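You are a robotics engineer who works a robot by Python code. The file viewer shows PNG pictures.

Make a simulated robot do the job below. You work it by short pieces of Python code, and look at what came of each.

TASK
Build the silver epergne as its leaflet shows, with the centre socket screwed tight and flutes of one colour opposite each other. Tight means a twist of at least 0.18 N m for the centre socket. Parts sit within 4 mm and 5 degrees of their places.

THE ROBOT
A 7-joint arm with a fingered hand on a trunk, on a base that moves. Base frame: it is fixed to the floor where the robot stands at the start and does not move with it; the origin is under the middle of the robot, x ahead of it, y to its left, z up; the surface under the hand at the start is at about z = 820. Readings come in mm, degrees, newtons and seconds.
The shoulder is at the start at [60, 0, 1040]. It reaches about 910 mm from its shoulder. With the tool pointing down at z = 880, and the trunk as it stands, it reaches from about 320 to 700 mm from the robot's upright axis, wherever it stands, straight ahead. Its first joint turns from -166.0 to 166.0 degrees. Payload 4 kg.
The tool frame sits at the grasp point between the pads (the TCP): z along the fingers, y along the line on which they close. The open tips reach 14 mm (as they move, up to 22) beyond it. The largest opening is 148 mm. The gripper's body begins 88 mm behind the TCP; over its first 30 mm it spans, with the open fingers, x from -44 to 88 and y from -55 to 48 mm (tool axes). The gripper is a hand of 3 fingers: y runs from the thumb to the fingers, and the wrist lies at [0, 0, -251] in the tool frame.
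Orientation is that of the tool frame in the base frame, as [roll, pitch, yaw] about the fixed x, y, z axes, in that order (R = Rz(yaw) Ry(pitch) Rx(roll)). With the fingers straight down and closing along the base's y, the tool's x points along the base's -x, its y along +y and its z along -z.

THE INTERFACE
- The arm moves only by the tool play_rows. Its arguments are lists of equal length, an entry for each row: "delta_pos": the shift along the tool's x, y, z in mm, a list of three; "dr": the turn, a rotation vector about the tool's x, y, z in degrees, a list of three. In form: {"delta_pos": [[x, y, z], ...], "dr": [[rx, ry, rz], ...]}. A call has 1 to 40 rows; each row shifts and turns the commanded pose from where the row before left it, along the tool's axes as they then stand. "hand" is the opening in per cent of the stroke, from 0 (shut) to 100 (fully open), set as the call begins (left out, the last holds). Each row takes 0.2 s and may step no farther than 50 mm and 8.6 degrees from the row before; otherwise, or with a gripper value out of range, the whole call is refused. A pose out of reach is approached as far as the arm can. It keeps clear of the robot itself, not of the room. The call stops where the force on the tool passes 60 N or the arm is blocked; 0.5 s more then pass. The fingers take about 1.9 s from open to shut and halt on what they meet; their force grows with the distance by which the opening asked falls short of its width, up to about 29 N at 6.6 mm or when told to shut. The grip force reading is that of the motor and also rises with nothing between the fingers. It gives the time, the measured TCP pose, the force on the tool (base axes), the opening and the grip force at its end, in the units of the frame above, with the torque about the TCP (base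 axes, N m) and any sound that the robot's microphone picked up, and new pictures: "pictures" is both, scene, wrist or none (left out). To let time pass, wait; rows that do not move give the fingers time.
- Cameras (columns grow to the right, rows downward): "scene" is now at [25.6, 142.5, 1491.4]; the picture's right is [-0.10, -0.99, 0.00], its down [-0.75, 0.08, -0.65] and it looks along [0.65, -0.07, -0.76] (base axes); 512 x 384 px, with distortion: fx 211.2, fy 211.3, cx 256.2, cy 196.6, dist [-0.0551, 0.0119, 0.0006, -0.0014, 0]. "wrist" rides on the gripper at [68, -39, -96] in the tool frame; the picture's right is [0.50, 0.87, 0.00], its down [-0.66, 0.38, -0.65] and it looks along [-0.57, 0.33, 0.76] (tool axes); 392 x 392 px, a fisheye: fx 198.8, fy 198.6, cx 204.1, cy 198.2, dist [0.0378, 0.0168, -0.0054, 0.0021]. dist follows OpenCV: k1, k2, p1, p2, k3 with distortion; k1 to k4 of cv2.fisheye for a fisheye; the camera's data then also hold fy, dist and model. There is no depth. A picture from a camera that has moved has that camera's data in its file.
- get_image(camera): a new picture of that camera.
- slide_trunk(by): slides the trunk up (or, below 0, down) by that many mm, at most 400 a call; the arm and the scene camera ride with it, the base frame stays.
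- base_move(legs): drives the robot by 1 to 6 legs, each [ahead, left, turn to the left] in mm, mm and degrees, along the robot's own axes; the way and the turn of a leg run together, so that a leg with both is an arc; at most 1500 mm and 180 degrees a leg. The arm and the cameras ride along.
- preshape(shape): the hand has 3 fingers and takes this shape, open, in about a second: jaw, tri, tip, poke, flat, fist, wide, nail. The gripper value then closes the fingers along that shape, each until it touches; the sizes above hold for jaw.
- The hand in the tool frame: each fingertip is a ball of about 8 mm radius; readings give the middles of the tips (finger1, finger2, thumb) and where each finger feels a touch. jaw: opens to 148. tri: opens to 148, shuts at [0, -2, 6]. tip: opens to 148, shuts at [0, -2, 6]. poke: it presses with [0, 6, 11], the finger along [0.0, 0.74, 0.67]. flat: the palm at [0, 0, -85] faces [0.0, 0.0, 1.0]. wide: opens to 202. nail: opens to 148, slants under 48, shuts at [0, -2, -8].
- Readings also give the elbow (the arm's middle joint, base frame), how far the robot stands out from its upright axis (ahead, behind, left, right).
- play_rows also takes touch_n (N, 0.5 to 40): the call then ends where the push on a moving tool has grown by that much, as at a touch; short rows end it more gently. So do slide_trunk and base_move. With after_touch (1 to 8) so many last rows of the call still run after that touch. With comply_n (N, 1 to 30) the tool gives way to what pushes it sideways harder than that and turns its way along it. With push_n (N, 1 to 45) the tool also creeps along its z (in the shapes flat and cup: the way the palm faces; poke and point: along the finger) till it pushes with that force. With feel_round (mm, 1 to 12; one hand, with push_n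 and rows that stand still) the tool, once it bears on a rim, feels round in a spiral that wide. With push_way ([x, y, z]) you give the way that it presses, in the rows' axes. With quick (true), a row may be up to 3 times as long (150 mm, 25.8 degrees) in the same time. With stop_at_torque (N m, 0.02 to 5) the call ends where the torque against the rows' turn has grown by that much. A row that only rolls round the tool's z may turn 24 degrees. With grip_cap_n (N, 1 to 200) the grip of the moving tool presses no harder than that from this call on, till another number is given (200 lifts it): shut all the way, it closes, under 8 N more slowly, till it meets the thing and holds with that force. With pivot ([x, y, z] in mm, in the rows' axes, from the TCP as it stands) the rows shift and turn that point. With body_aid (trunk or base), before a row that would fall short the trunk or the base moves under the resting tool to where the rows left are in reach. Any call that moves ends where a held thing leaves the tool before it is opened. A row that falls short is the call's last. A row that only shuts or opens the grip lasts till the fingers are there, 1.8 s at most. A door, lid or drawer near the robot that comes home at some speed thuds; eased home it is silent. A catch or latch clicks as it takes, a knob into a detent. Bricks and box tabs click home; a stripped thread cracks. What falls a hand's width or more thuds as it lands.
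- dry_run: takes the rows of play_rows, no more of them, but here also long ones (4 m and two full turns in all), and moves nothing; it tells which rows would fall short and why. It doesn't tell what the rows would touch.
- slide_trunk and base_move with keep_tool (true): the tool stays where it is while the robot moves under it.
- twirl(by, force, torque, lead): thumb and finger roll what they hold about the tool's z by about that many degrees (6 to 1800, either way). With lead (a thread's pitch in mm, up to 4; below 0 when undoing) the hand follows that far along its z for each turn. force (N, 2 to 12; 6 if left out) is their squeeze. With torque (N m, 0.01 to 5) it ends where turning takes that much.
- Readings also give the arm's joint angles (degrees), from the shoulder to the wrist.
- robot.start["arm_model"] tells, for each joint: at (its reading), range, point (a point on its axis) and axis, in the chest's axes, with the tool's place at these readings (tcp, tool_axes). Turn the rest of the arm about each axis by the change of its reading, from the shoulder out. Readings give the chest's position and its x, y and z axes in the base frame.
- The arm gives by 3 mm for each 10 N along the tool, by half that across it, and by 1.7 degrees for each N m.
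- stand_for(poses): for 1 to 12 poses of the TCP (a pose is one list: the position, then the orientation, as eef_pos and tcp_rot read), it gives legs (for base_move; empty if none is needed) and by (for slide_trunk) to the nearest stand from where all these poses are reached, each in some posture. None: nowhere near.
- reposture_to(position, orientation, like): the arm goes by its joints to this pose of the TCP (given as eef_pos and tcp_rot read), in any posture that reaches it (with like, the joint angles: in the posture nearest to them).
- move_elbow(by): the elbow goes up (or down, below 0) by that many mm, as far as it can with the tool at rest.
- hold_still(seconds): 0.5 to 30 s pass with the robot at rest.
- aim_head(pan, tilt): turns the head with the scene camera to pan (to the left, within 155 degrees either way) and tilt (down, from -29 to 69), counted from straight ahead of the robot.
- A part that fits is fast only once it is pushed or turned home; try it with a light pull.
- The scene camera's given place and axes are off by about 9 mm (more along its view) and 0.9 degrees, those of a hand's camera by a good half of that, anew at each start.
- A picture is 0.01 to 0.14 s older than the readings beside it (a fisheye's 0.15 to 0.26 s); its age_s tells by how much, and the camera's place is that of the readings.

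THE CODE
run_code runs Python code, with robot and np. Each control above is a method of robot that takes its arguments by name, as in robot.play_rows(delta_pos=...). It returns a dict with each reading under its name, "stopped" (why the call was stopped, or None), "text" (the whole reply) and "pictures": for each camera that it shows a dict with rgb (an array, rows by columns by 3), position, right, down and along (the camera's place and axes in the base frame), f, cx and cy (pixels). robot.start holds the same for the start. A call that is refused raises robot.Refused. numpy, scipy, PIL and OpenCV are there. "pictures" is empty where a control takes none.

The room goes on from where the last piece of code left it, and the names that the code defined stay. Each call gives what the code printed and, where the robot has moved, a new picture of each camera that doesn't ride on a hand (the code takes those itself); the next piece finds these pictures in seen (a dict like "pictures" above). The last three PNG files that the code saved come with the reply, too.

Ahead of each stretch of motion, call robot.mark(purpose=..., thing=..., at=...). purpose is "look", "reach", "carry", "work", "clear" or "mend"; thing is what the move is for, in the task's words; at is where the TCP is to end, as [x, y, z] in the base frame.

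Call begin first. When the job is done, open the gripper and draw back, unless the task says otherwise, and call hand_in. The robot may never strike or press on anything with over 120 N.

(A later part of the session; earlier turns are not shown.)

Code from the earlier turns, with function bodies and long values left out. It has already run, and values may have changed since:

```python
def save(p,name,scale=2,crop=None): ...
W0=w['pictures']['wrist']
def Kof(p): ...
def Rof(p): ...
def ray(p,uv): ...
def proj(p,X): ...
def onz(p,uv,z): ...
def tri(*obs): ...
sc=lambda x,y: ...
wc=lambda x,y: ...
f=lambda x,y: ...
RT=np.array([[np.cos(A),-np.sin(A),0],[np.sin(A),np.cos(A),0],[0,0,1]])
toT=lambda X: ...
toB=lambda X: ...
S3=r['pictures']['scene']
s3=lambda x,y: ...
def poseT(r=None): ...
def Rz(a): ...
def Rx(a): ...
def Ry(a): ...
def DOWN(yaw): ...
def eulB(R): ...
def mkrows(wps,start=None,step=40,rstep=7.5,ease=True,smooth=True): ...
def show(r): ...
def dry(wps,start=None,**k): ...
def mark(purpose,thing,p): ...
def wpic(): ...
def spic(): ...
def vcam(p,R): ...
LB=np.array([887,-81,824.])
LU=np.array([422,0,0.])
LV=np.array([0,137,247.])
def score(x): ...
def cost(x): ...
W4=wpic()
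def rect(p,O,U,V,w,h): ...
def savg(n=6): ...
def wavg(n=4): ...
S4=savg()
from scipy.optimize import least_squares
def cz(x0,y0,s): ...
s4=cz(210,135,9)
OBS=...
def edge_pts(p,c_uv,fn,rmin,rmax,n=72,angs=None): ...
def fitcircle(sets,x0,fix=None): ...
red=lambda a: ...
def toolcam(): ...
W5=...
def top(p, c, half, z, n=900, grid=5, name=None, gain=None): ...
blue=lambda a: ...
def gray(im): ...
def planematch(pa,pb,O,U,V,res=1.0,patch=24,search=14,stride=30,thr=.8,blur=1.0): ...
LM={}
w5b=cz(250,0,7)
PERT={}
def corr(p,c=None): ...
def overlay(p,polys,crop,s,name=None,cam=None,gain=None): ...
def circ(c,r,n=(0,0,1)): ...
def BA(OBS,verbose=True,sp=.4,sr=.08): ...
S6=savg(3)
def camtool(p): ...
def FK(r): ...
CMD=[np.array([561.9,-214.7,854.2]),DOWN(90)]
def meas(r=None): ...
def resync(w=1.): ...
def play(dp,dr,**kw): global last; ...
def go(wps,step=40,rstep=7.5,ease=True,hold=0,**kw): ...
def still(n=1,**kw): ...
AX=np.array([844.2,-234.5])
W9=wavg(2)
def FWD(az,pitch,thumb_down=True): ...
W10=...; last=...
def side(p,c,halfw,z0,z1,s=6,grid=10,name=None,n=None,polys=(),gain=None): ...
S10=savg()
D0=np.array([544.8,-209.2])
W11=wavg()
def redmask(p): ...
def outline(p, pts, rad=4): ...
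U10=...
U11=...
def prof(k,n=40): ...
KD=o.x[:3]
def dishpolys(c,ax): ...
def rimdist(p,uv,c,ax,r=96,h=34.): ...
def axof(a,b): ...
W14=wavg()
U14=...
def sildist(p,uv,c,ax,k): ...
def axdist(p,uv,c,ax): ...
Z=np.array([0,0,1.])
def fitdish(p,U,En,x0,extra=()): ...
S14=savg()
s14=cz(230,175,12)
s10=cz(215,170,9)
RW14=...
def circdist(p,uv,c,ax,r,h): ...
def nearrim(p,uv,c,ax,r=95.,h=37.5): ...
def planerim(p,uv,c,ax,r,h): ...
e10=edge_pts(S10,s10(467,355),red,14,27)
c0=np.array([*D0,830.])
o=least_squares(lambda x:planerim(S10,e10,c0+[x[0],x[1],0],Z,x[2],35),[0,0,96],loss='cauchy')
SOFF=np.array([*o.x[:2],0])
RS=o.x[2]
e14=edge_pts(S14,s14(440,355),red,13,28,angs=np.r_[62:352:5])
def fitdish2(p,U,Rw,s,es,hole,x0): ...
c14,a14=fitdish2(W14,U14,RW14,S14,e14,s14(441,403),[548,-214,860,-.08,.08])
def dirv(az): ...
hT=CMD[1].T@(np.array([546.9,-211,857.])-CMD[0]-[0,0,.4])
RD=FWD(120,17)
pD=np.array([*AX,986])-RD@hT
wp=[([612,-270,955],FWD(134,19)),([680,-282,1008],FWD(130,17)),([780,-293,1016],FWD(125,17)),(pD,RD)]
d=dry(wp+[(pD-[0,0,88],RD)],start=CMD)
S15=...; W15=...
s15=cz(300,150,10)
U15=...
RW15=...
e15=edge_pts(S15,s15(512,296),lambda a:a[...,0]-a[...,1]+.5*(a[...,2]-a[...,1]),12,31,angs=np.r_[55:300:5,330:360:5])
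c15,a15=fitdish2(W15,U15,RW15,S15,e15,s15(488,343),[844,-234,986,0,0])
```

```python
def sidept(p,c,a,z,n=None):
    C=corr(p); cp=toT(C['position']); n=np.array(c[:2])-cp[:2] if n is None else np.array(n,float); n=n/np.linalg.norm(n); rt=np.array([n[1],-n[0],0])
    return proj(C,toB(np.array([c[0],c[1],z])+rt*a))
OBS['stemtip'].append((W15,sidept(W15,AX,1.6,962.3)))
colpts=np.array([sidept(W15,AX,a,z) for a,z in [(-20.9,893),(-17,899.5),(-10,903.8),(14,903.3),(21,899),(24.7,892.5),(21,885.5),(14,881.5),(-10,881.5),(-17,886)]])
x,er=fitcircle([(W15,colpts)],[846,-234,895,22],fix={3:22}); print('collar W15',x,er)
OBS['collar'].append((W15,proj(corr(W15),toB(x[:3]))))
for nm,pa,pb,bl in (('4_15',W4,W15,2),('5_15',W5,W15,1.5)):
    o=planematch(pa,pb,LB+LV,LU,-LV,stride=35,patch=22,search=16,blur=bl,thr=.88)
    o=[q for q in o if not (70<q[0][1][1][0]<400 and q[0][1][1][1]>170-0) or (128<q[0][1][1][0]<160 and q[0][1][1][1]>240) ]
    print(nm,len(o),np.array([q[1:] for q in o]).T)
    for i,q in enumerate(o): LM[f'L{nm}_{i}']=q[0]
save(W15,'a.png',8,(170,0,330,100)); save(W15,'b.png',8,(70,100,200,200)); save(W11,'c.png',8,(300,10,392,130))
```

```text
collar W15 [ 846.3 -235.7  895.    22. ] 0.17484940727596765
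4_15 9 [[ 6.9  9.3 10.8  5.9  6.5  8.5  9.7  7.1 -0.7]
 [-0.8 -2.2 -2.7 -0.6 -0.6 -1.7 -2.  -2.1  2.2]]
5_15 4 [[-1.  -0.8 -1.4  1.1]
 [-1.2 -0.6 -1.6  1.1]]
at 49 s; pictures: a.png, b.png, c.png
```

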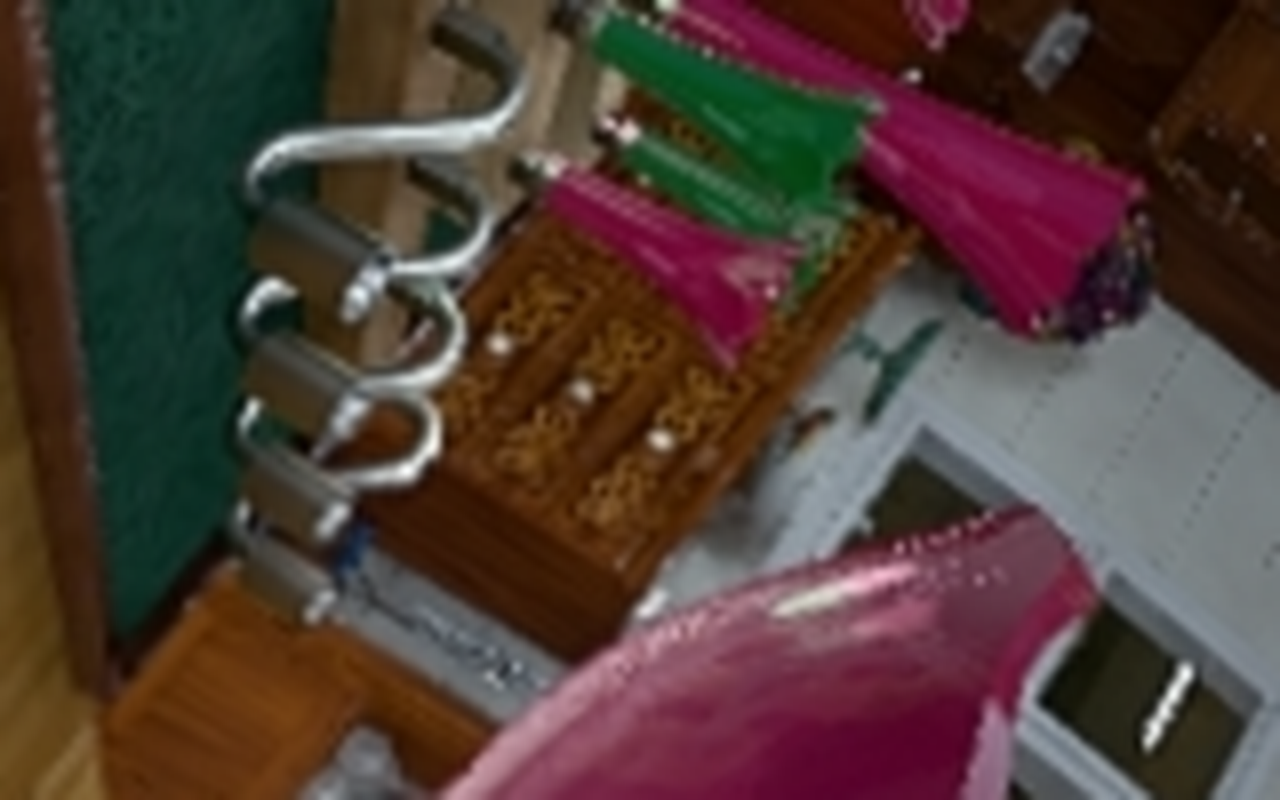

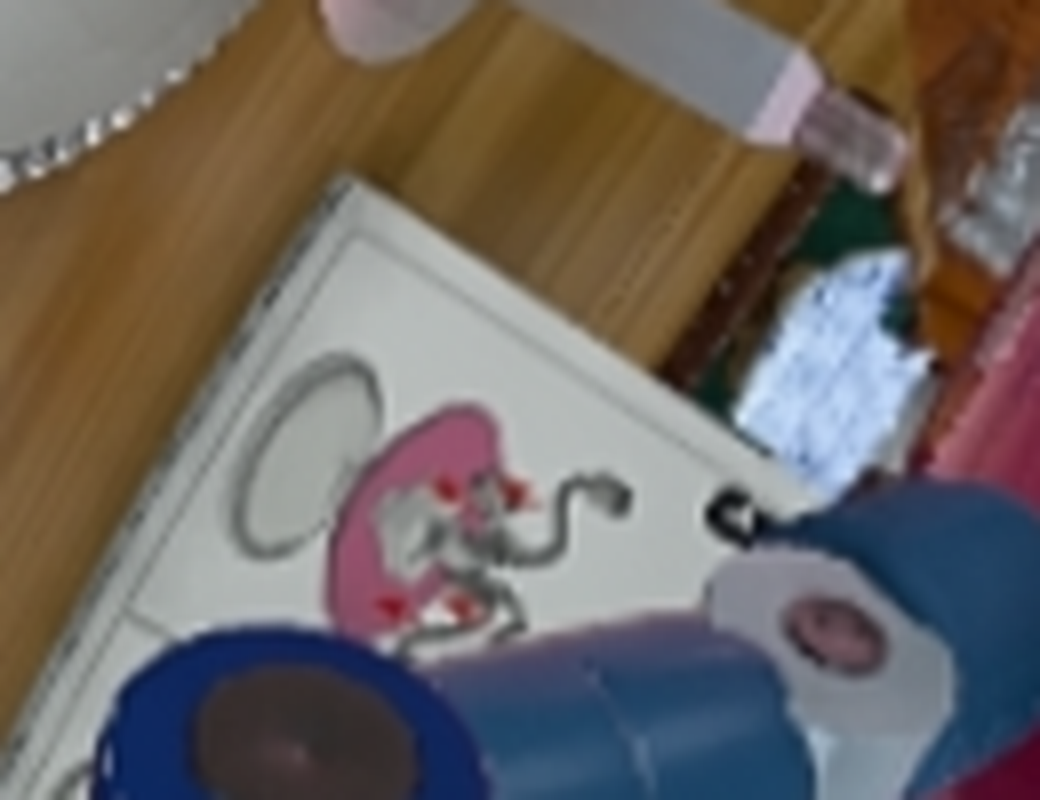

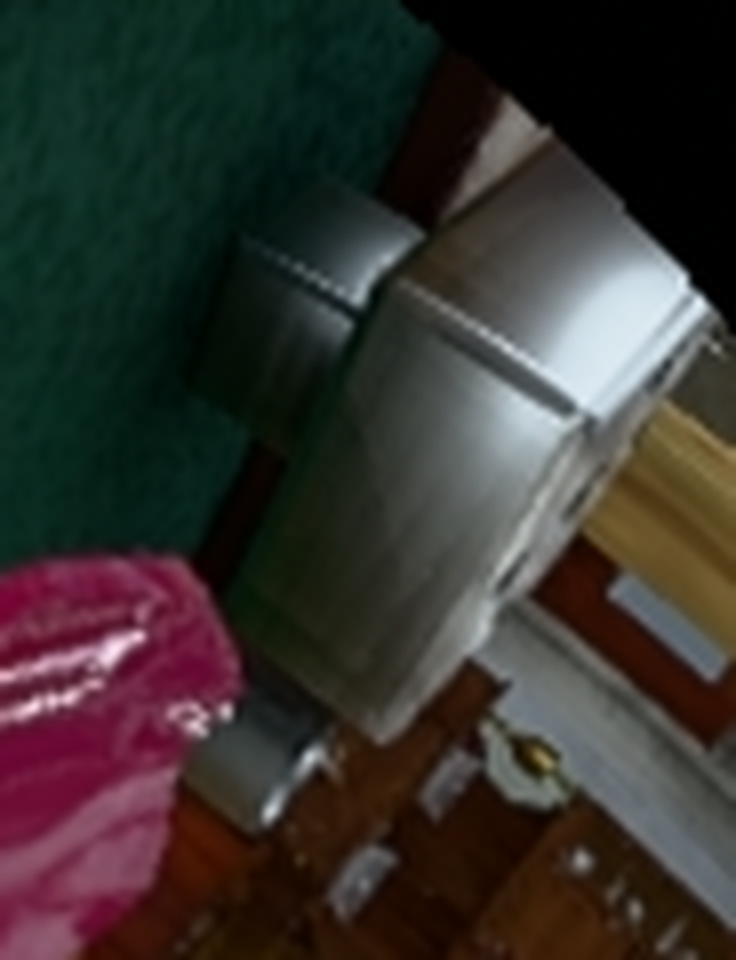

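```python
a15_=cz(170,0,8); b15=cz(70,100,8); c11=cz(300,10,8)
for k,uv in dict(cup1=(366,291),cup2=(338,428),cup3=(332,520),cup4=(318,604)).items(): OBS[k].append((W15,a15_(*uv)))
for k,uv in dict(hubC=(581,497),hubH3=(512,573),hubH4=(659,377),sock=(296,782)).items(): OBS[k].append((W11,c11(*uv)))
OBS['leafBN']=[(W4,wc(1033,546)),(W5,w5b(143,1160)),(W15,b15(346,176))]
OBS['stemtip']=[o for o in OBS['stemtip'] if o[0] is not S4 and o[0] is not W0]
PT=BA({**OBS,**LM},sp=.9,sr=.13)
for nm in 'W0 W3 W4 W5 W6 W11 W15 S0 S4'.split(): print(nm,np.round(toT(PERT[id(eval(nm))][:3]),1),np.round(toT(PERT[id(eval(nm))][3:]),2).tolist())
for s_ in (S3,S6,S10,S14,S15): print(s_['position'],np.round(s_['along'],4).tolist())
print(S4['position'],np.round(S4['along'],4).tolist())
```

```text
wrist [-0.63, 2.83, 10.27, 0.01, -0.09, 0.4] +- [0.64, 0.66, 0.75, 0.1, 0.11, 0.1]
scene [-0.7, -2.95, -11.34, -0.39, -0.01, 1.43] stance [0.26, 0.25, 0.13, -0.0, 0.01, -0.01]
wrist offset in tool [-8.   3.9  5.9] rms 0.24 tips [-1.3  1.9 -3.9  0.7 -1.7 -4.4]
hubC [ 403.7 -274.9  878.8] [0.1 0.1 0.1 0.3 0.2]
hubH1 [ 382.6 -278.1  879. ] [0.2 0.2 0.1]
hubH2 [ 399.7 -252.5  879.1] [0.3 0.5 0.4]
hubH3 [ 425.1 -270.9  878.7] [0.3 0.3 0.5 0.4]
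hubH4 [ 407.6 -295.3  878.7] [0.2 0.1 0.2 0.2]
sock [ 400.8 -209.5  868.8] [0.1 0.2 0.3 0.2 0.3]
dishhole [ 560.6 -213.5  834.9] [0.4 0.1 0.2 0.3 0.2]
cup1 [646.2 -95.6 886.2] [0.1 0.1 0.1 0.2 0.1 0.3]
cup2 [647.8 -41.2 884.8] [0.2 0.7 0.8 0.3 0.2 1. ]
cup3 [647.8  10.4 886.4] [0.3 0.2 0.3 0.1 0.  0.3]
cup4 [649.1  63.3 886.3] [0.2 0.4 0.5 0.4 0.6]
collar [ 845.7 -233.   895.8] [0.3 0.2 0.6 0.1 0.2 0.2]
stemtip [ 845.8 -233.   963.4] [0.2 0.2]
trayNR [ 357.1 -334.6  835.4] [0.4 0.2 0.4 0.2]
trayNL [363.3 111.2 840. ] [0. 0.]
trayFL [698.4 107.5 836.4] [0.3 0.2 0.4 0.3]
tableNL [310.5 160.9 817.8] [0.1 0.5 0.8]
leafBN [880.8 -77.9 821.1] [0.5 0.6 0.2]
leafbase [891.6 109.5 824.1] [0.6 0.1 0.5 0.6]
footC [ 845.7 -233.2  828.3] [0.  0.1 0.2 0.1]
dishC [ 561.5 -212.8  864. ] [0.4 0.2 0.3 0.2 0.3]
W0 [ 0.6 -0.1  0.4] [0.02, 0.02, -0.04]
W3 [1.  0.4 0.2] [0.07, -0.18, -0.06]
W4 [-0.8 -2.  -0.1] [-0.14, 0.14, 0.11]
W5 [ 0.9  1.2 -0.5] [0.04, -0.17, -0.01]
W6 [-2.  -0.  -0.8] [0.01, 0.02, 0.05]
W11 [-0.1 -0.  -0.1] [-0.01, -0.0, 0.04]
W15 [0.5 0.3 0.8] [-0.01, 0.05, 0.09]
S0 [0.5 0.4 0.3] [0.07, -0.0, 0.01]
S4 [ 0.3  0.  -0. ] [0.01, -0.03, -0.06]
[ 690.9 -587.9 1497.9] [-0.1823, 0.6829, -0.7074]
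[ 690.9 -587.8 1498.4] [-0.1824, 0.6828, -0.7075]
[ 691.  -587.8 1498.3] [-0.1824, 0.6828, -0.7075]
[ 690.9 -587.5 1498.3] [-0.1824, 0.6827, -0.7076]
[ 691.1 -587.5 1498.3] [-0.1825, 0.6827, -0.7076]
[ 691.2 -587.5 1497.9] [-0.1825, 0.6826, -0.7076]
at 49 s; pictures: none, as the robot has not moved
```

```python
AX=np.array([845.7,-233.1])
for s_ in (S10,S14,S15):
    for k in ('position','right','down','along'): s_[k]=S4[k]
    PERT[id(s_)]=PERT[id(S4)]
h9=toT(onz(corr(W9),(225.5,136),834.9)); print('rest hole',h9)
o=least_squares(lambda x:np.r_[sildist(W10,U10,x[3:6],Z,x[:3])/.5,sildist(W11,U11,x[3:6],Z,x[:3])/.5,(x[5]-827)/1.5,(x[0]-28)/5,(x[3:5]-h9[:2])/1.],[28,33,2,*h9[:2],828],loss='soft_l1')
print(o.x,o.fun); KD=o.x[:3]; c0=o.x[3:6]
o=least_squares(lambda x:planerim(S10,e10,c0+[x[0],x[1],0],Z,x[2],35),[0,0,96],loss='cauchy'); print('scene rest',o.x, toT(onz(corr(S10),s10(464,383),c0[2]+7.5))-c0)
SOFF=np.array([*o.x[:2],0]); RS=o.x[2]
for p,U,Rw,s_,es,hl in ((W14,U14,RW14,S14,e14,s14(441,403)),(W15,U15,RW15,S15,e15,s15(488,343))):
    x0=[*(toT(p['tool'][0]@RT.T)+p['tool'][1]@hT),0,0]
    for args in ((None,None,None),(s_,es,hl)):
        c,a=fitdish2(p,U,Rw,*args,x0); C=corr(p); Rtool=RT.T@Rof(C)@Rof(toolcam()).T; ptool=toT(C['position'])-Rtool@toolcam()['position']
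        print('   in tool',Rtool.T@(c-ptool),np.round(Rtool.T@a,3).tolist(),'tool',ptool)
print(CMD[0])
```

```text
rest hole [ 545.6 -208.4  834.9]
[   9.    38.4    2.8  544.9 -208.7  828.3] [-1.2  0.7  0.7  0.2 -0.1  0.5  0.5  0.  -0.2  2.7 -0.1 -0.4 -0.2 -0.6 -0.4 -0.6 -0.5 -0.7  1.1  0.8 -3.8 -0.7 -0.3]
scene rest [ 0.4 -0.9 96.1] [ 0.8 -2.1  7.5]
dish bottom centre [ 549.5 -215.2  859. ] axis [-0.05, 0.014, 0.999] tilt 3.0 res [ 0.4 -0.9 -0.2  0.2 -0.1  0.5  0.4  0.7 -0.9 -3.5  0.3  0.4 -0.6  0.1  1.   0.8 -0.2 -0.1  0.2  0.7  0.2 -0.6 -0.8] [-0.6 -0.8]
   in tool [ 1.  -0.9 77.6] [0.025, 0.944, -0.328] tool [ 600.9 -265.3  888.6]
dish bottom centre [ 546.7 -211.4  855.7] axis [-0.068, 0.069, 0.995] tilt 5.6 res [ 3.1  0.8  0.5 -0.1 -0.9 -0.2 -0.2 -0.  -2.  -2.7  2.1  3.1 -0.9 -0.2  0.6  0.4 -0.7 -0.6 -0.3  0.5 -0.  -0.8 -0.8] [ 0.7 -0.7]
   in tool [ 0.2 -2.3 83.2] [-0.0, 0.96, -0.279] tool [ 600.9 -265.3  888.6]
dish bottom centre [ 846.2 -239.   988.1] axis [-0.002, -0.051, 0.999] tilt 2.9 res [ 0.1 -0.3 -0.4  0.5  0.5  0.9 -2.1 -1.8  1.1 -0.5  0.3  0.1 -0.7  0.2  0.9  0.7 -0.2 -0.4  0.   0.6  0.1 -0.6 -0.9] [-0.6 -0.9]
   in tool [ 0.8 -0.9 77.3] [0.029, 0.943, -0.331] tool [ 884.2 -302.2 1011.4]
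dish bottom centre [ 844.3 -234.3  984.6] axis [-0.004, 0.015, 1.0] tilt 0.9 res [ 3.1  1.7  0.3  0.1 -0.5 -0.1 -3.4 -3.3 -0.4 -0.2  1.6  2.3 -1.1 -0.2  0.5  0.2 -0.7 -1.  -0.4  0.3 -0.2 -0.8 -0.9] [ 1.7 -0.1]
   in tool [ 0.1 -2.7 83.1] [-0.002, 0.961, -0.276] tool [ 884.2 -302.2 1011.4]
[ 882.6 -301.5 1011.8]
at 49 s; pictures: none, as the robot has not moved
```

```python
p1=CMD[0]+[1.4,1.2,0]
mark('carry','dish',p1-[0,0,89])
go([(p1-[0,0,8],None),(p1-[0,0,50],None)],step=5,touch_n=2)
W16=wavg(); save(W16,'w16.png',3)
```

```text
t 51.7 stopped: stopped in row 10: the force on the tool changed by as much as was asked; the commanded pose now lies on the row's line, as far along as the tool got | pT [ 884.9 -300.4  974.6] z [-0.483, 0.826, -0.291] yaw 120.0 | F_T [ 0.3 -0.2 -2.5] M [-0.17, -0.08, 0.01] gap 5.3 grip 28.9
    {'shape': 'jaw', 'fingertips': [[3.5, 2.4, 4.6], [-5.8, 0.6, 3.6], [-0.2, -10.6, 3.9]], 'touch': [[18.9, 3.0, -12.2], [-23.3, 2.9, -11.1], [0.6, -7.3, 6.2]], 'joint angles': [52.1, 37.1, -8.3, 107.3, 83.8, 79.8, -143.3], "joints allow a turn about the tool's z of": [310.0, -30.0], 'stopped in row 10': "the force on the tool changed by as much as was asked; the commanded pose now lies on the row's line, as far along as the tool got"}
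    cmd [ 884.  -300.3  961.8] meas-cmd [ 0.7 -0.7 12.8] [0.05, 0.13, 0.29]
    resynced
at 52 s; pictures: scene, w16.png
```

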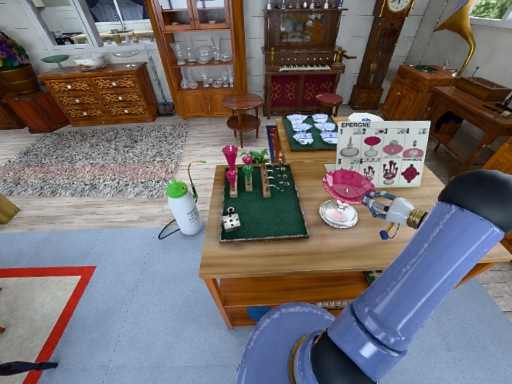

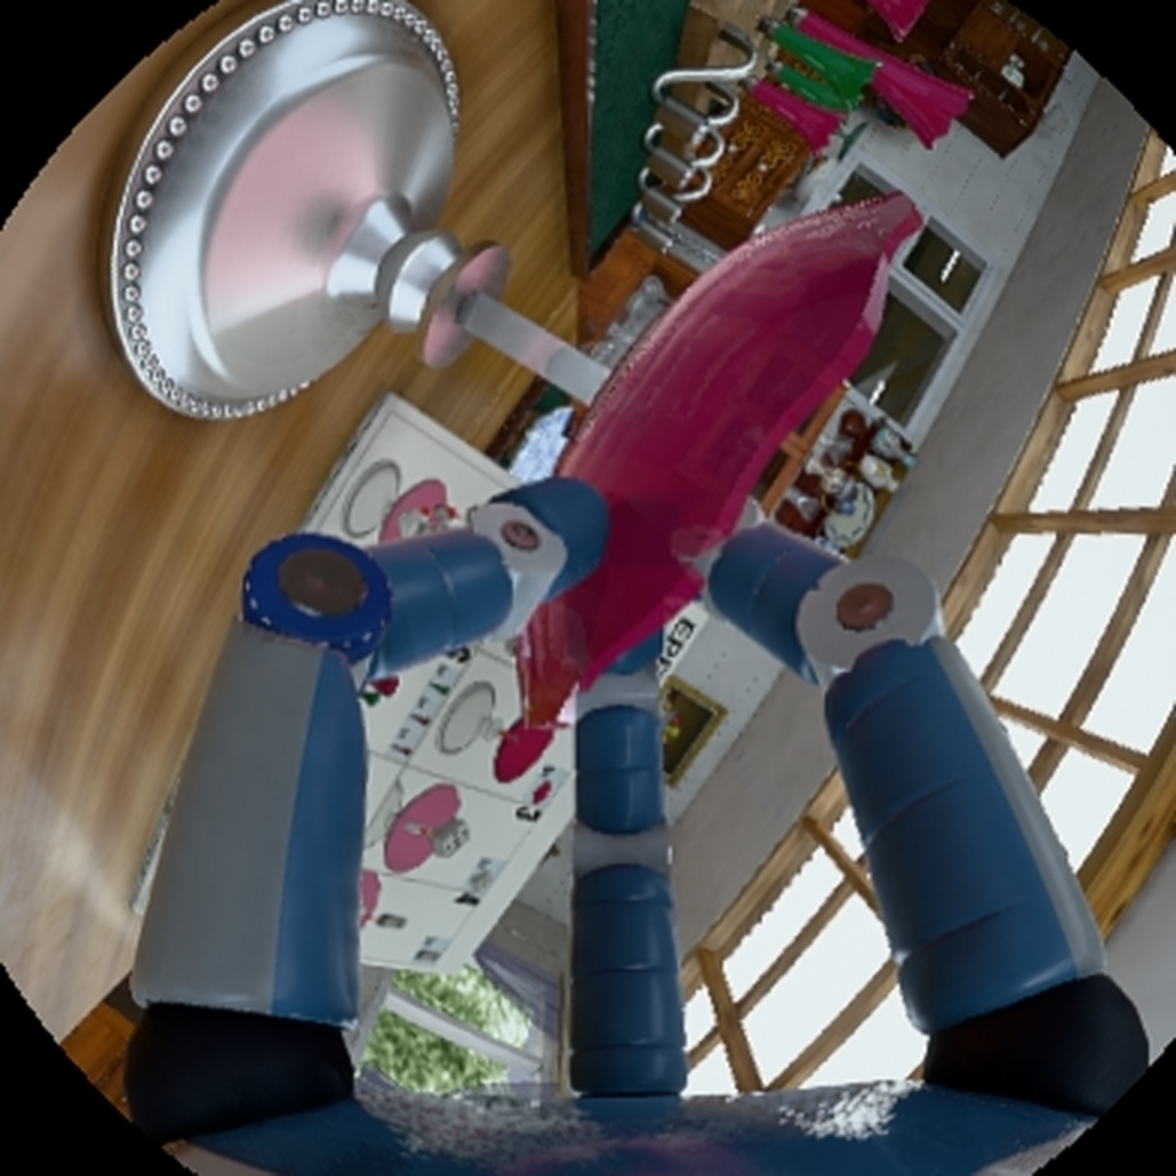

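```python
S16=savg()
for k in ('position','right','down','along'): S16[k]=S4[k]
PERT[id(S16)]=PERT[id(S4)]
save(S16,'s16.png',10,(300,150,400,240))
U16=outline(W16,U15,3); RW16=outline(W16,RW15,3)
print((U16-U15).T); print((RW16-RW15).T)
def truetool(p):
    C=corr(p); R=RT.T@Rof(C)@Rof(toolcam()).T; return toT(C['position'])-R@toolcam()['position'],R
pt,Rt=truetool(W16); c=pt+Rt@[.1,-2.5,83.1]; a=Rt@[0,.961,-.277]; print(c,a)
side(W16,AX,40,880,980,s=10,grid=5,name='a.png',polys=dishpolys(c,a)+[(np.array([[*AX,890],[*AX,1000]]),'lime'),(np.array([c-a*30,c+a*30]),'red')])
```

```text
[[ 0.2  0.3  0.3  0.4  0.7 -0.4  0.8  0.9 -0.6 -1.  -0.6  1.2]
 [ 0.7  0.7  0.7  0.6  0.1 -0.3  0.4  0.8 -0.2 -0.5  0.1  0. ]]
[[-0.3 -0.7 -0.9 -0.8 -2.1 -1.5 -1.8 -1.3 -0.7 -1.6 -1.5]
 [-0.2 -0.1 -0.4 -0.6 -0.  -1.2 -0.7 -1.5 -1.6 -1.4 -1.3]]
[ 846.6 -234.4  948.2] [-0.  0.  1.]
at 52 s; pictures: s16.png, a.png
```

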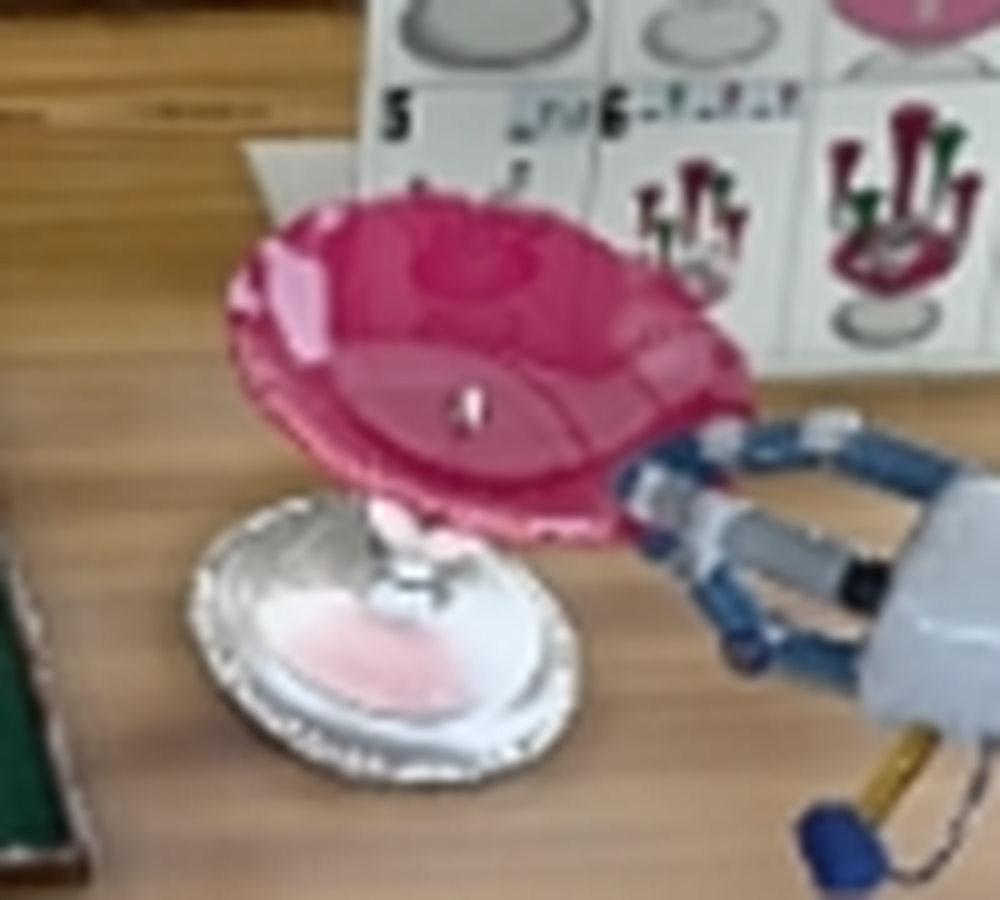

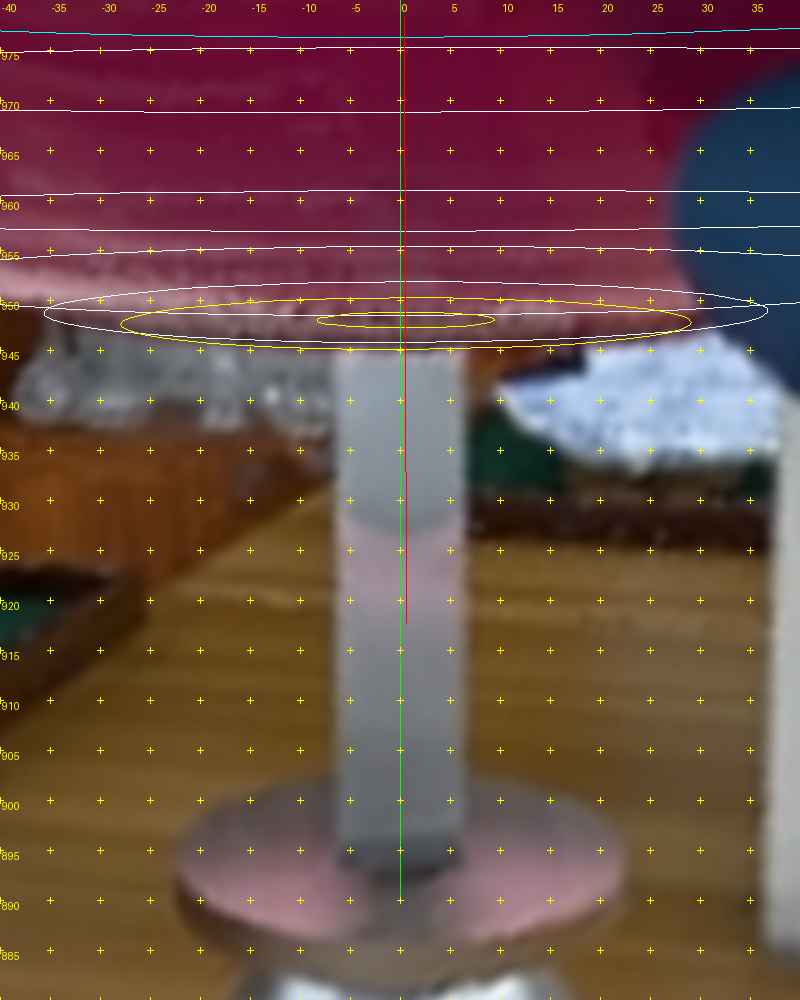

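```python
CMD[0]=np.array([884.0,-300.3,974.8]); CMD[1]=RD.copy()
go([(CMD[0]-[0,0,3],None)],step=1.5,ease=False,hold=5)
print(toT(last['mean force']))
W17=wavg(); U17=outline(W17,U15,3); RW17=outline(W17,RW15,3); print((U17-U15).T); print((RW17-RW15).T)
save(W17,'w17.png',5,(130,50,330,260))
```

```text
t 53.2 stopped: None | pT [ 885.9 -301.   973.5] z [-0.483, 0.826, -0.289] yaw 120.0 | F_T [ 1.1 -1.5 -1.2] M [-0.15, -0.07, 0.03] gap 5.3 grip 28.4
    {'mean force': [1.06, -0.85, -1.33], 'shape': 'jaw', 'fingertips': [[3.5, 2.4, 4.6], [-5.8, 0.6, 3.6], [-0.2, -10.6, 3.9]], 'touch': [[19.2, 3.3, -11.9], [-23.0, 3.6, -11.5], [-0.4, -6.5, 6.0]], 'joint angles': [52.2, 37.3, -8.3, 107.3, 83.9, 79.9, -143.6], "joints allow a turn about the tool's z of": [310.0, -30.0]}
    cmd [ 884.  -300.3  971.8] meas-cmd [ 1.6 -1.2  1.8] [0.17, 0.15, 0.27]
[ 0.7 -1.1 -1.3]
[[ 0.3  0.7  0.7 -0.8  1.1  1.1 -1.8  1.4  0.8 -0.8  0.1  0.1]
 [ 1.8  1.7  1.7  1.6 -0.1  1.  -0.7  1.4  0.3 -0.4 -0.  -0. ]]
[[ 0.5 -0.1 -0.5 -0.9 -2.  -1.6 -1.9 -1.6 -0.9 -1.7 -1.6]
 [ 0.5 -0.  -0.3 -0.7  0.3 -1.3 -0.8 -1.4 -1.7 -1.5 -1.3]]
at 53 s; pictures: scene, w17.png
```

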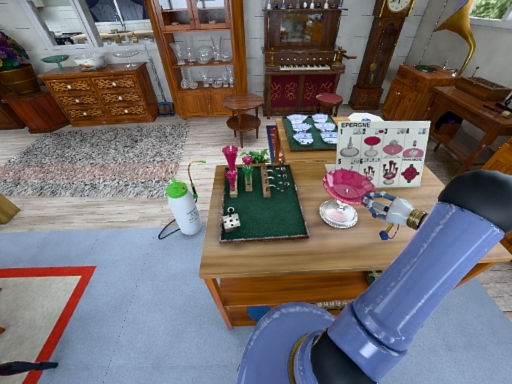

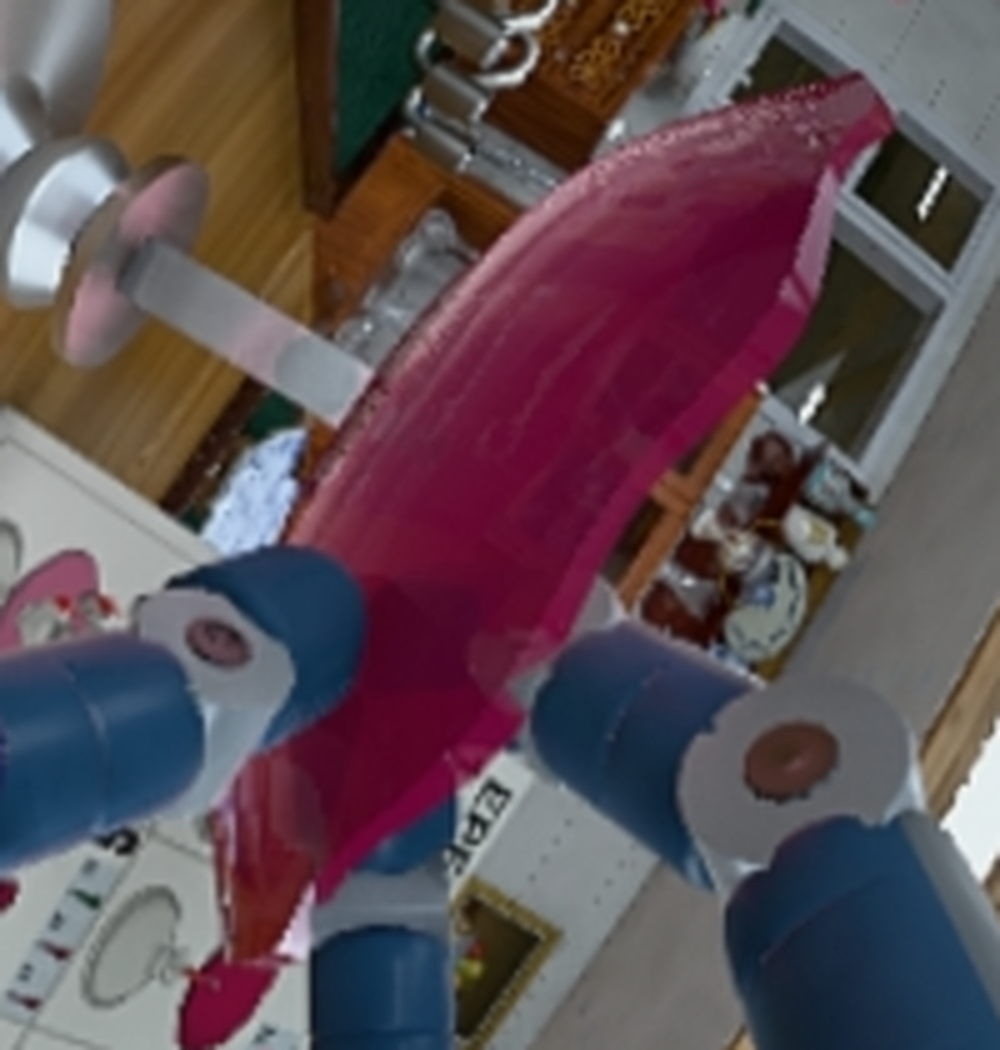

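```python
p1=CMD[0]+[0.8,-1.8,0]
go([(p1,None),(p1-[0,0,5],None)],step=2,ease=False,hold=5)
print(toT(last['mean force']))
W17=wavg(); U17=outline(W17,U15,3); RW17=outline(W17,RW15,3); print((U17-U15).T); print((RW17-RW15).T)
save(W17,'w17.png',4,(130,50,330,260))
```

```text
t 55.1 stopped: None | pT [ 886.  -301.5  966.9] z [-0.485, 0.825, -0.291] yaw 120.1 | F_T [-0.3 -0.  -3. ] M [-0.21, -0.12, 0.04] gap 5.3 grip 28.9
    {'mean force': [0.17, -0.08, -2.76], 'shape': 'jaw', 'fingertips': [[3.5, 2.4, 4.6], [-5.8, 0.6, 3.6], [-0.1, -11.6, 4.9]], 'touch': [[18.7, 2.8, -12.1], [-23.5, 2.6, -10.4], [0.4, -7.0, 5.5]], 'joint angles': [52.3, 37.9, -8.3, 107.4, 84.0, 79.8, -144.3], "joints allow a turn about the tool's z of": [310.0, -30.0]}
    cmd [ 884.8 -302.1  966.8] meas-cmd [ 0.9 -0.1  0.7] [0.08, 0.09, 0.3]
[ 0.1 -0.1 -2.8]
[[-0.4 -0.2 -0.4 -0.7  2.2 -1.6 -0.8 -0.5 -1.5 -0.9 -0.4  0.6]
 [-1.5 -0.6 -1.1 -1.   0.3 -1.3 -0.4 -0.5 -0.5 -0.4  0.1 -0.1]]
[[-1.4 -1.7 -1.8 -1.7  0.2 -1.7 -1.9 -1.4 -0.7 -1.6 -1.4]
 [-0.6 -0.3 -0.9 -0.7 -0.1 -1.3 -0.6 -1.3 -1.7 -1.4 -1.3]]
at 55 s; pictures: scene, w17.png
```

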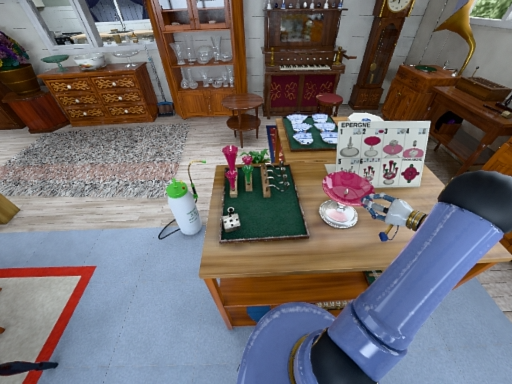

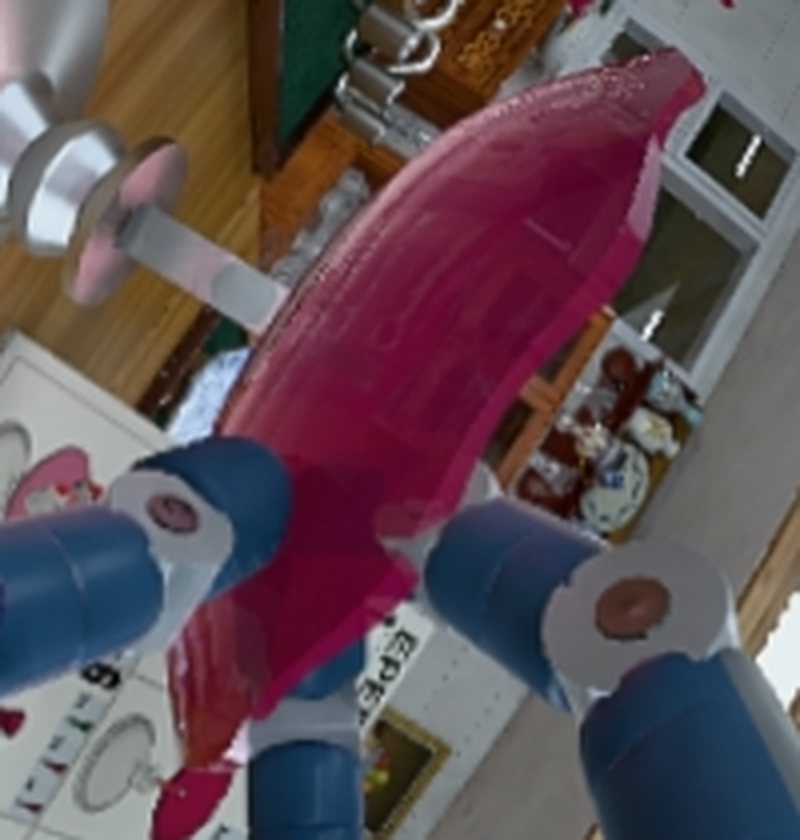

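```python
c_before=CMD[0].copy()
go([(CMD[0]-[0,0,39],None),(CMD[0]-[0,0,45.5],None)],step=5,touch_n=2.5,hold=4)
if 'mean force' in last: print(toT(last['mean force']))
W18=wavg(); save(W18,'w18.png',3)
```

```text
t 58.3 stopped: None | pT [ 885.  -302.4  922.4] z [-0.483, 0.827, -0.287] yaw 120.3 | F_T [ 0.1  0.7 -1.1] M [-0.14, -0.04, 0.01] gap 5.2 grip 29.1
    {'mean force': [0.06, -0.45, -0.81], 'shape': 'jaw', 'fingertips': [[2.8, 1.3, 4.6], [-5.8, 0.6, 3.6], [-0.1, -11.6, 4.9]], 'touch': [[19.1, 1.9, -11.2], [-23.4, 2.1, -11.3], [-1.5, -8.3, 5.7]], 'joint angles': [53.1, 44.1, -7.5, 106.8, 85.5, 79.3, -150.0], "joints allow a turn about the tool's z of": [320.0, -20.0]}
    cmd [ 884.8 -302.1  921.3] meas-cmd [ 0.9 -1.   0.9] [0.25, 0.13, 0.24]
[-0.1 -0.4 -0.8]
at 58 s; pictures: scene, w18.png
```

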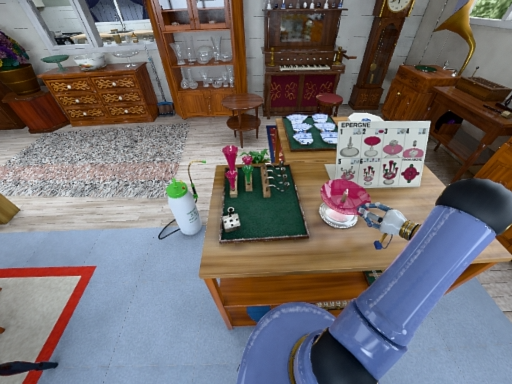

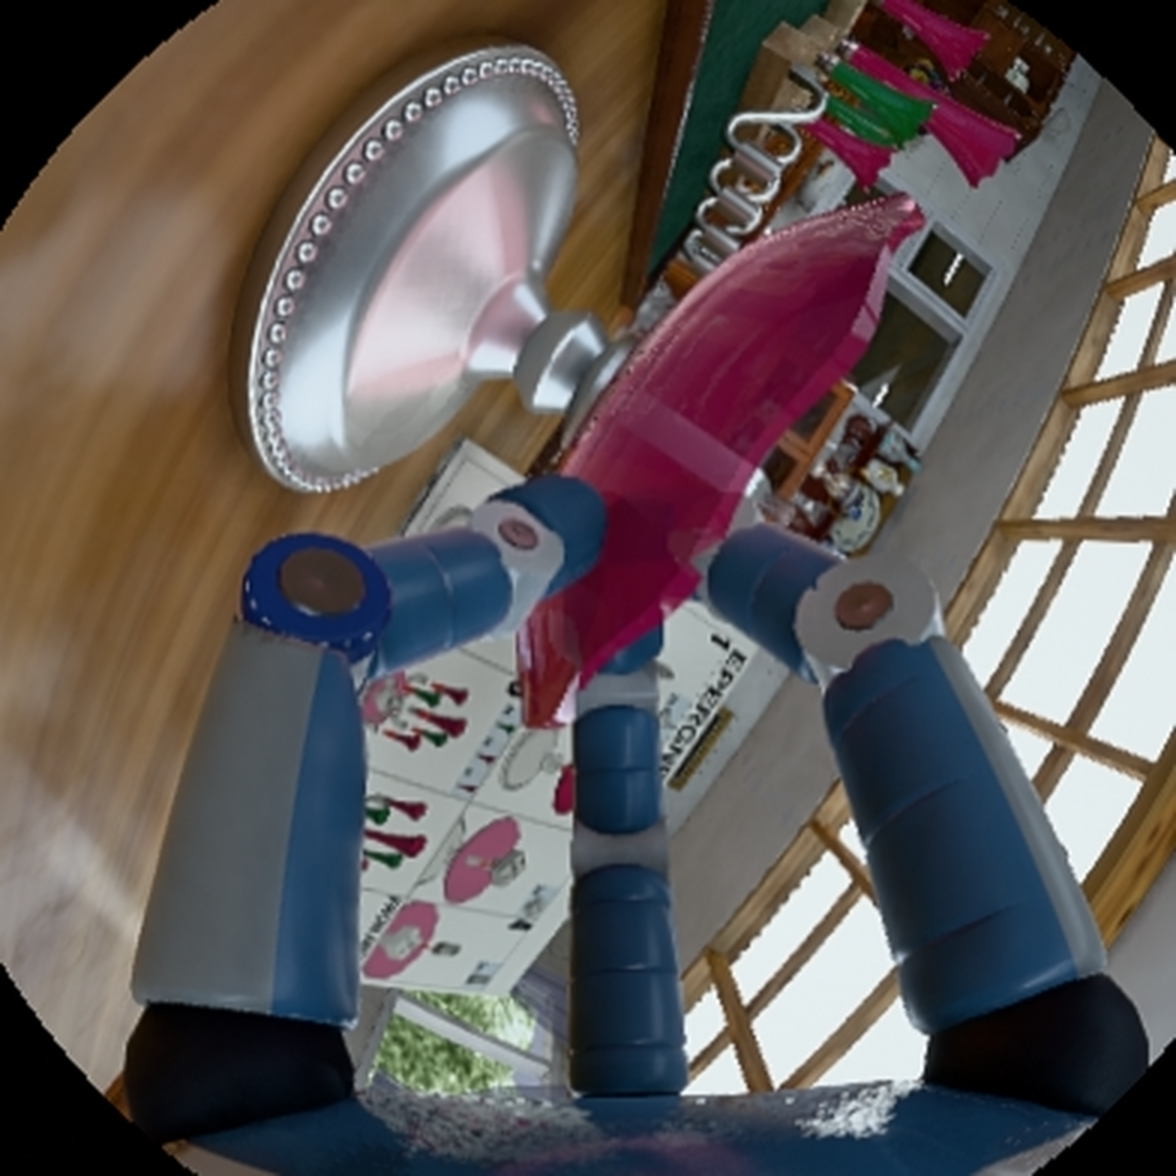

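```python
b=np.array([*(-dirv(120)),0])
p1=CMD[0]+b*30+[0,0,14]; p2=CMD[0]+b*55+[0,0,75]
mark('clear','dish',p2)
dp,dr=mkrows([(p1,None),(p2,FWD(118,35))],start=CMD,step=16,rstep=5)
play([[0,0,0]]*4+dp,[[0,0,0]]*4+dr,hand=65)
W19=wavg(); save(W19,'w19.png',3); S19=savg(); save(S19,'s19.png',10,(300,150,400,240))
```

```text
t 62.8 stopped: None | pT [ 913.8 -351.2  997.8] z [-0.386, 0.728, -0.566] yaw 117.5 | F_T [-0.7 -0.3 -0.7] M [-0.01, -0.02, -0.02] gap 96.5 grip 0.1
    {'shape': 'jaw', 'fingertips': [[48.2, 28.1, 5.5], [-48.3, 28.2, 5.7], [-0.2, -56.5, 6.6]], 'joint angles': [48.7, 26.0, -16.1, 106.8, 68.1, 72.6, -128.7], "joints allow a turn about the tool's z of": [300.0, -40.0]}
    cmd [ 912.3 -349.7  996.3] meas-cmd [ 1.2 -1.4  1.4] [0.28, 0.36, -0.21]
at 63 s; pictures: scene, w19.png, s19.png
```

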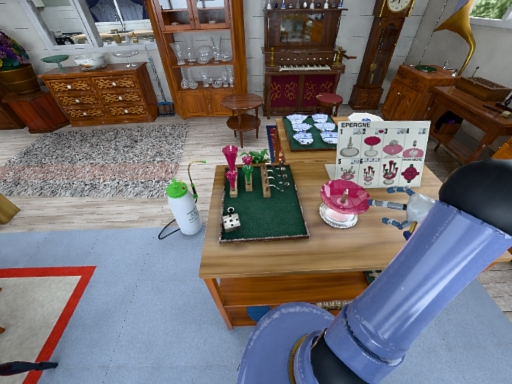

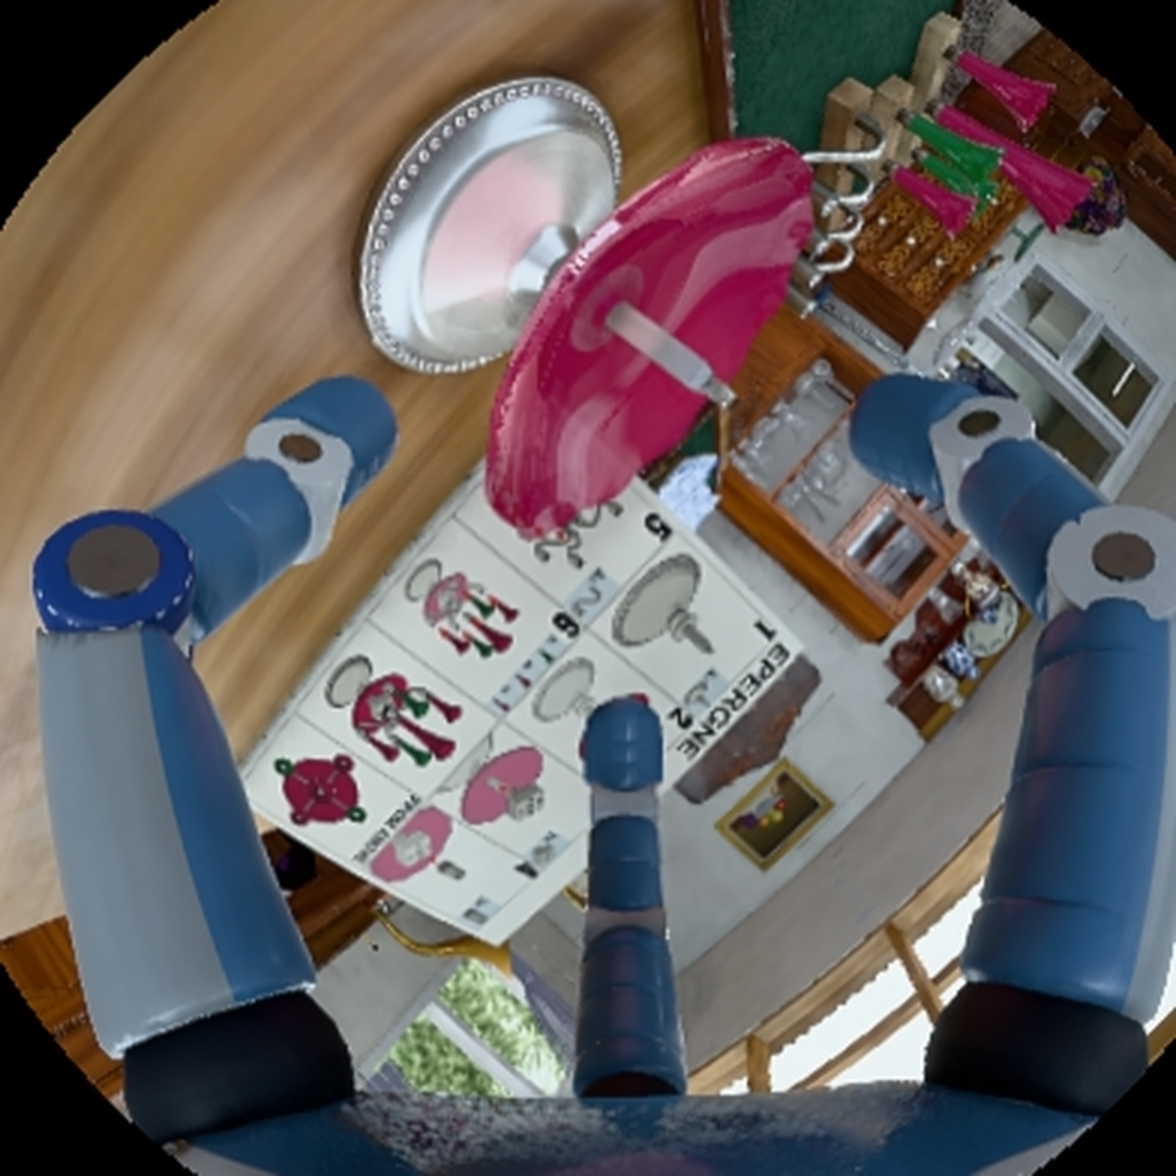

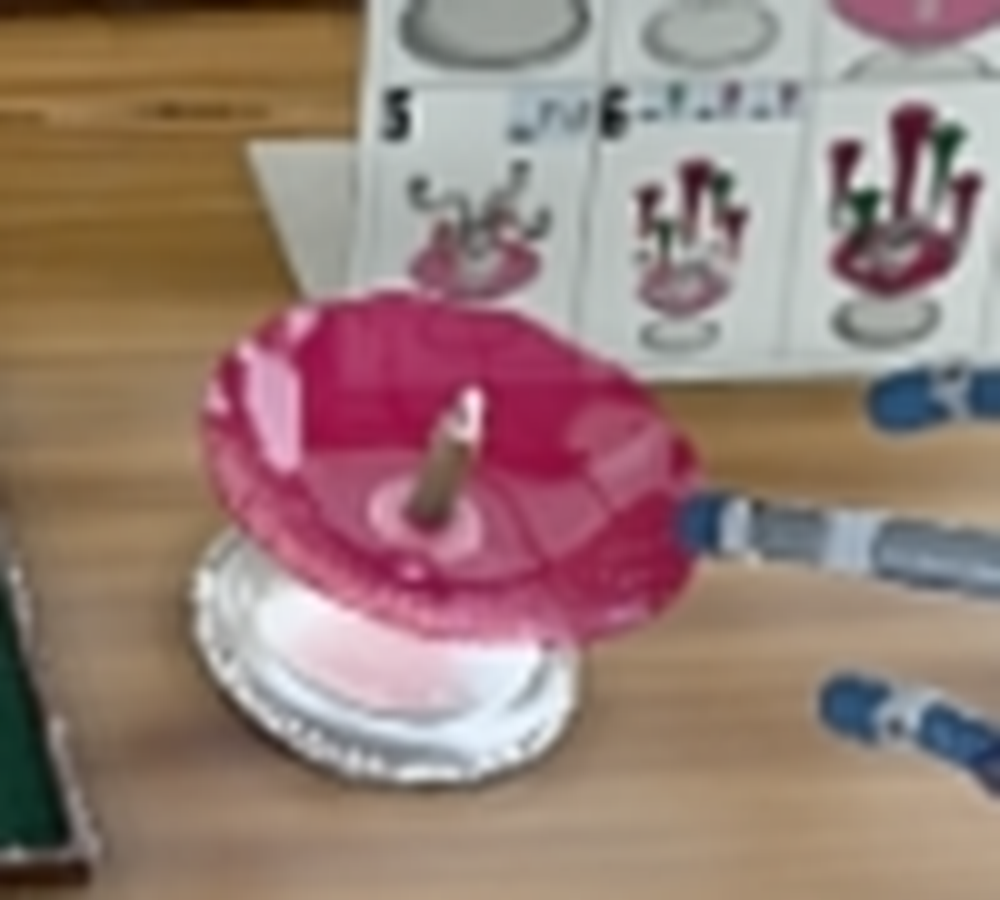

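```python
resync(.6)
HUB=np.array([403.7,-274.9])
mark('reach','hub',[*HUB,868])
wp=[([810,-345,1030],FWD(112,58)),([600,-305,1005],FWD(104,82)),([430,-278,950],DOWN(100.5)),([*HUB,912],None)]
d=dry(wp,start=CMD)
if 'every row' in d['text']:
    go(wp); W20=wavg(); save(W20,'w20.png',3); top(W20,HUB,50,878.8,n=1000,name='a.png')
```

```text
16 rows: every row is in reach
fingertips at the last pose, as now bent (base frame): [[413.0, -136.0, 905.0], [498.0, -90.0, 905.0], [496.0, -187.0, 906.0]]
t 66.5 stopped: None | pT [ 402.9 -275.4  912.7] z [0.002, -0.003, -1.0] yaw 100.7 | F_T [-0.8  0.2  0.9] M [0.02, -0.01, 0.02] gap 96.8 grip 0.0
    {'shape': 'jaw', 'fingertips': [[48.2, 28.1, 5.5], [-48.3, 28.2, 5.7], [-0.2, -56.5, 6.6]], 'joint angles': [-21.3, 34.4, 5.4, 86.6, -3.7, 59.4, 17.1], "joints allow a turn about the tool's z of": [200.0, -220.0]}
    cmd [ 403.7 -274.9  912. ] meas-cmd [-0.6 -1.2  0.7] [-0.16, -0.18, 0.18]
at 67 s; pictures: scene, w20.png, a.png
```

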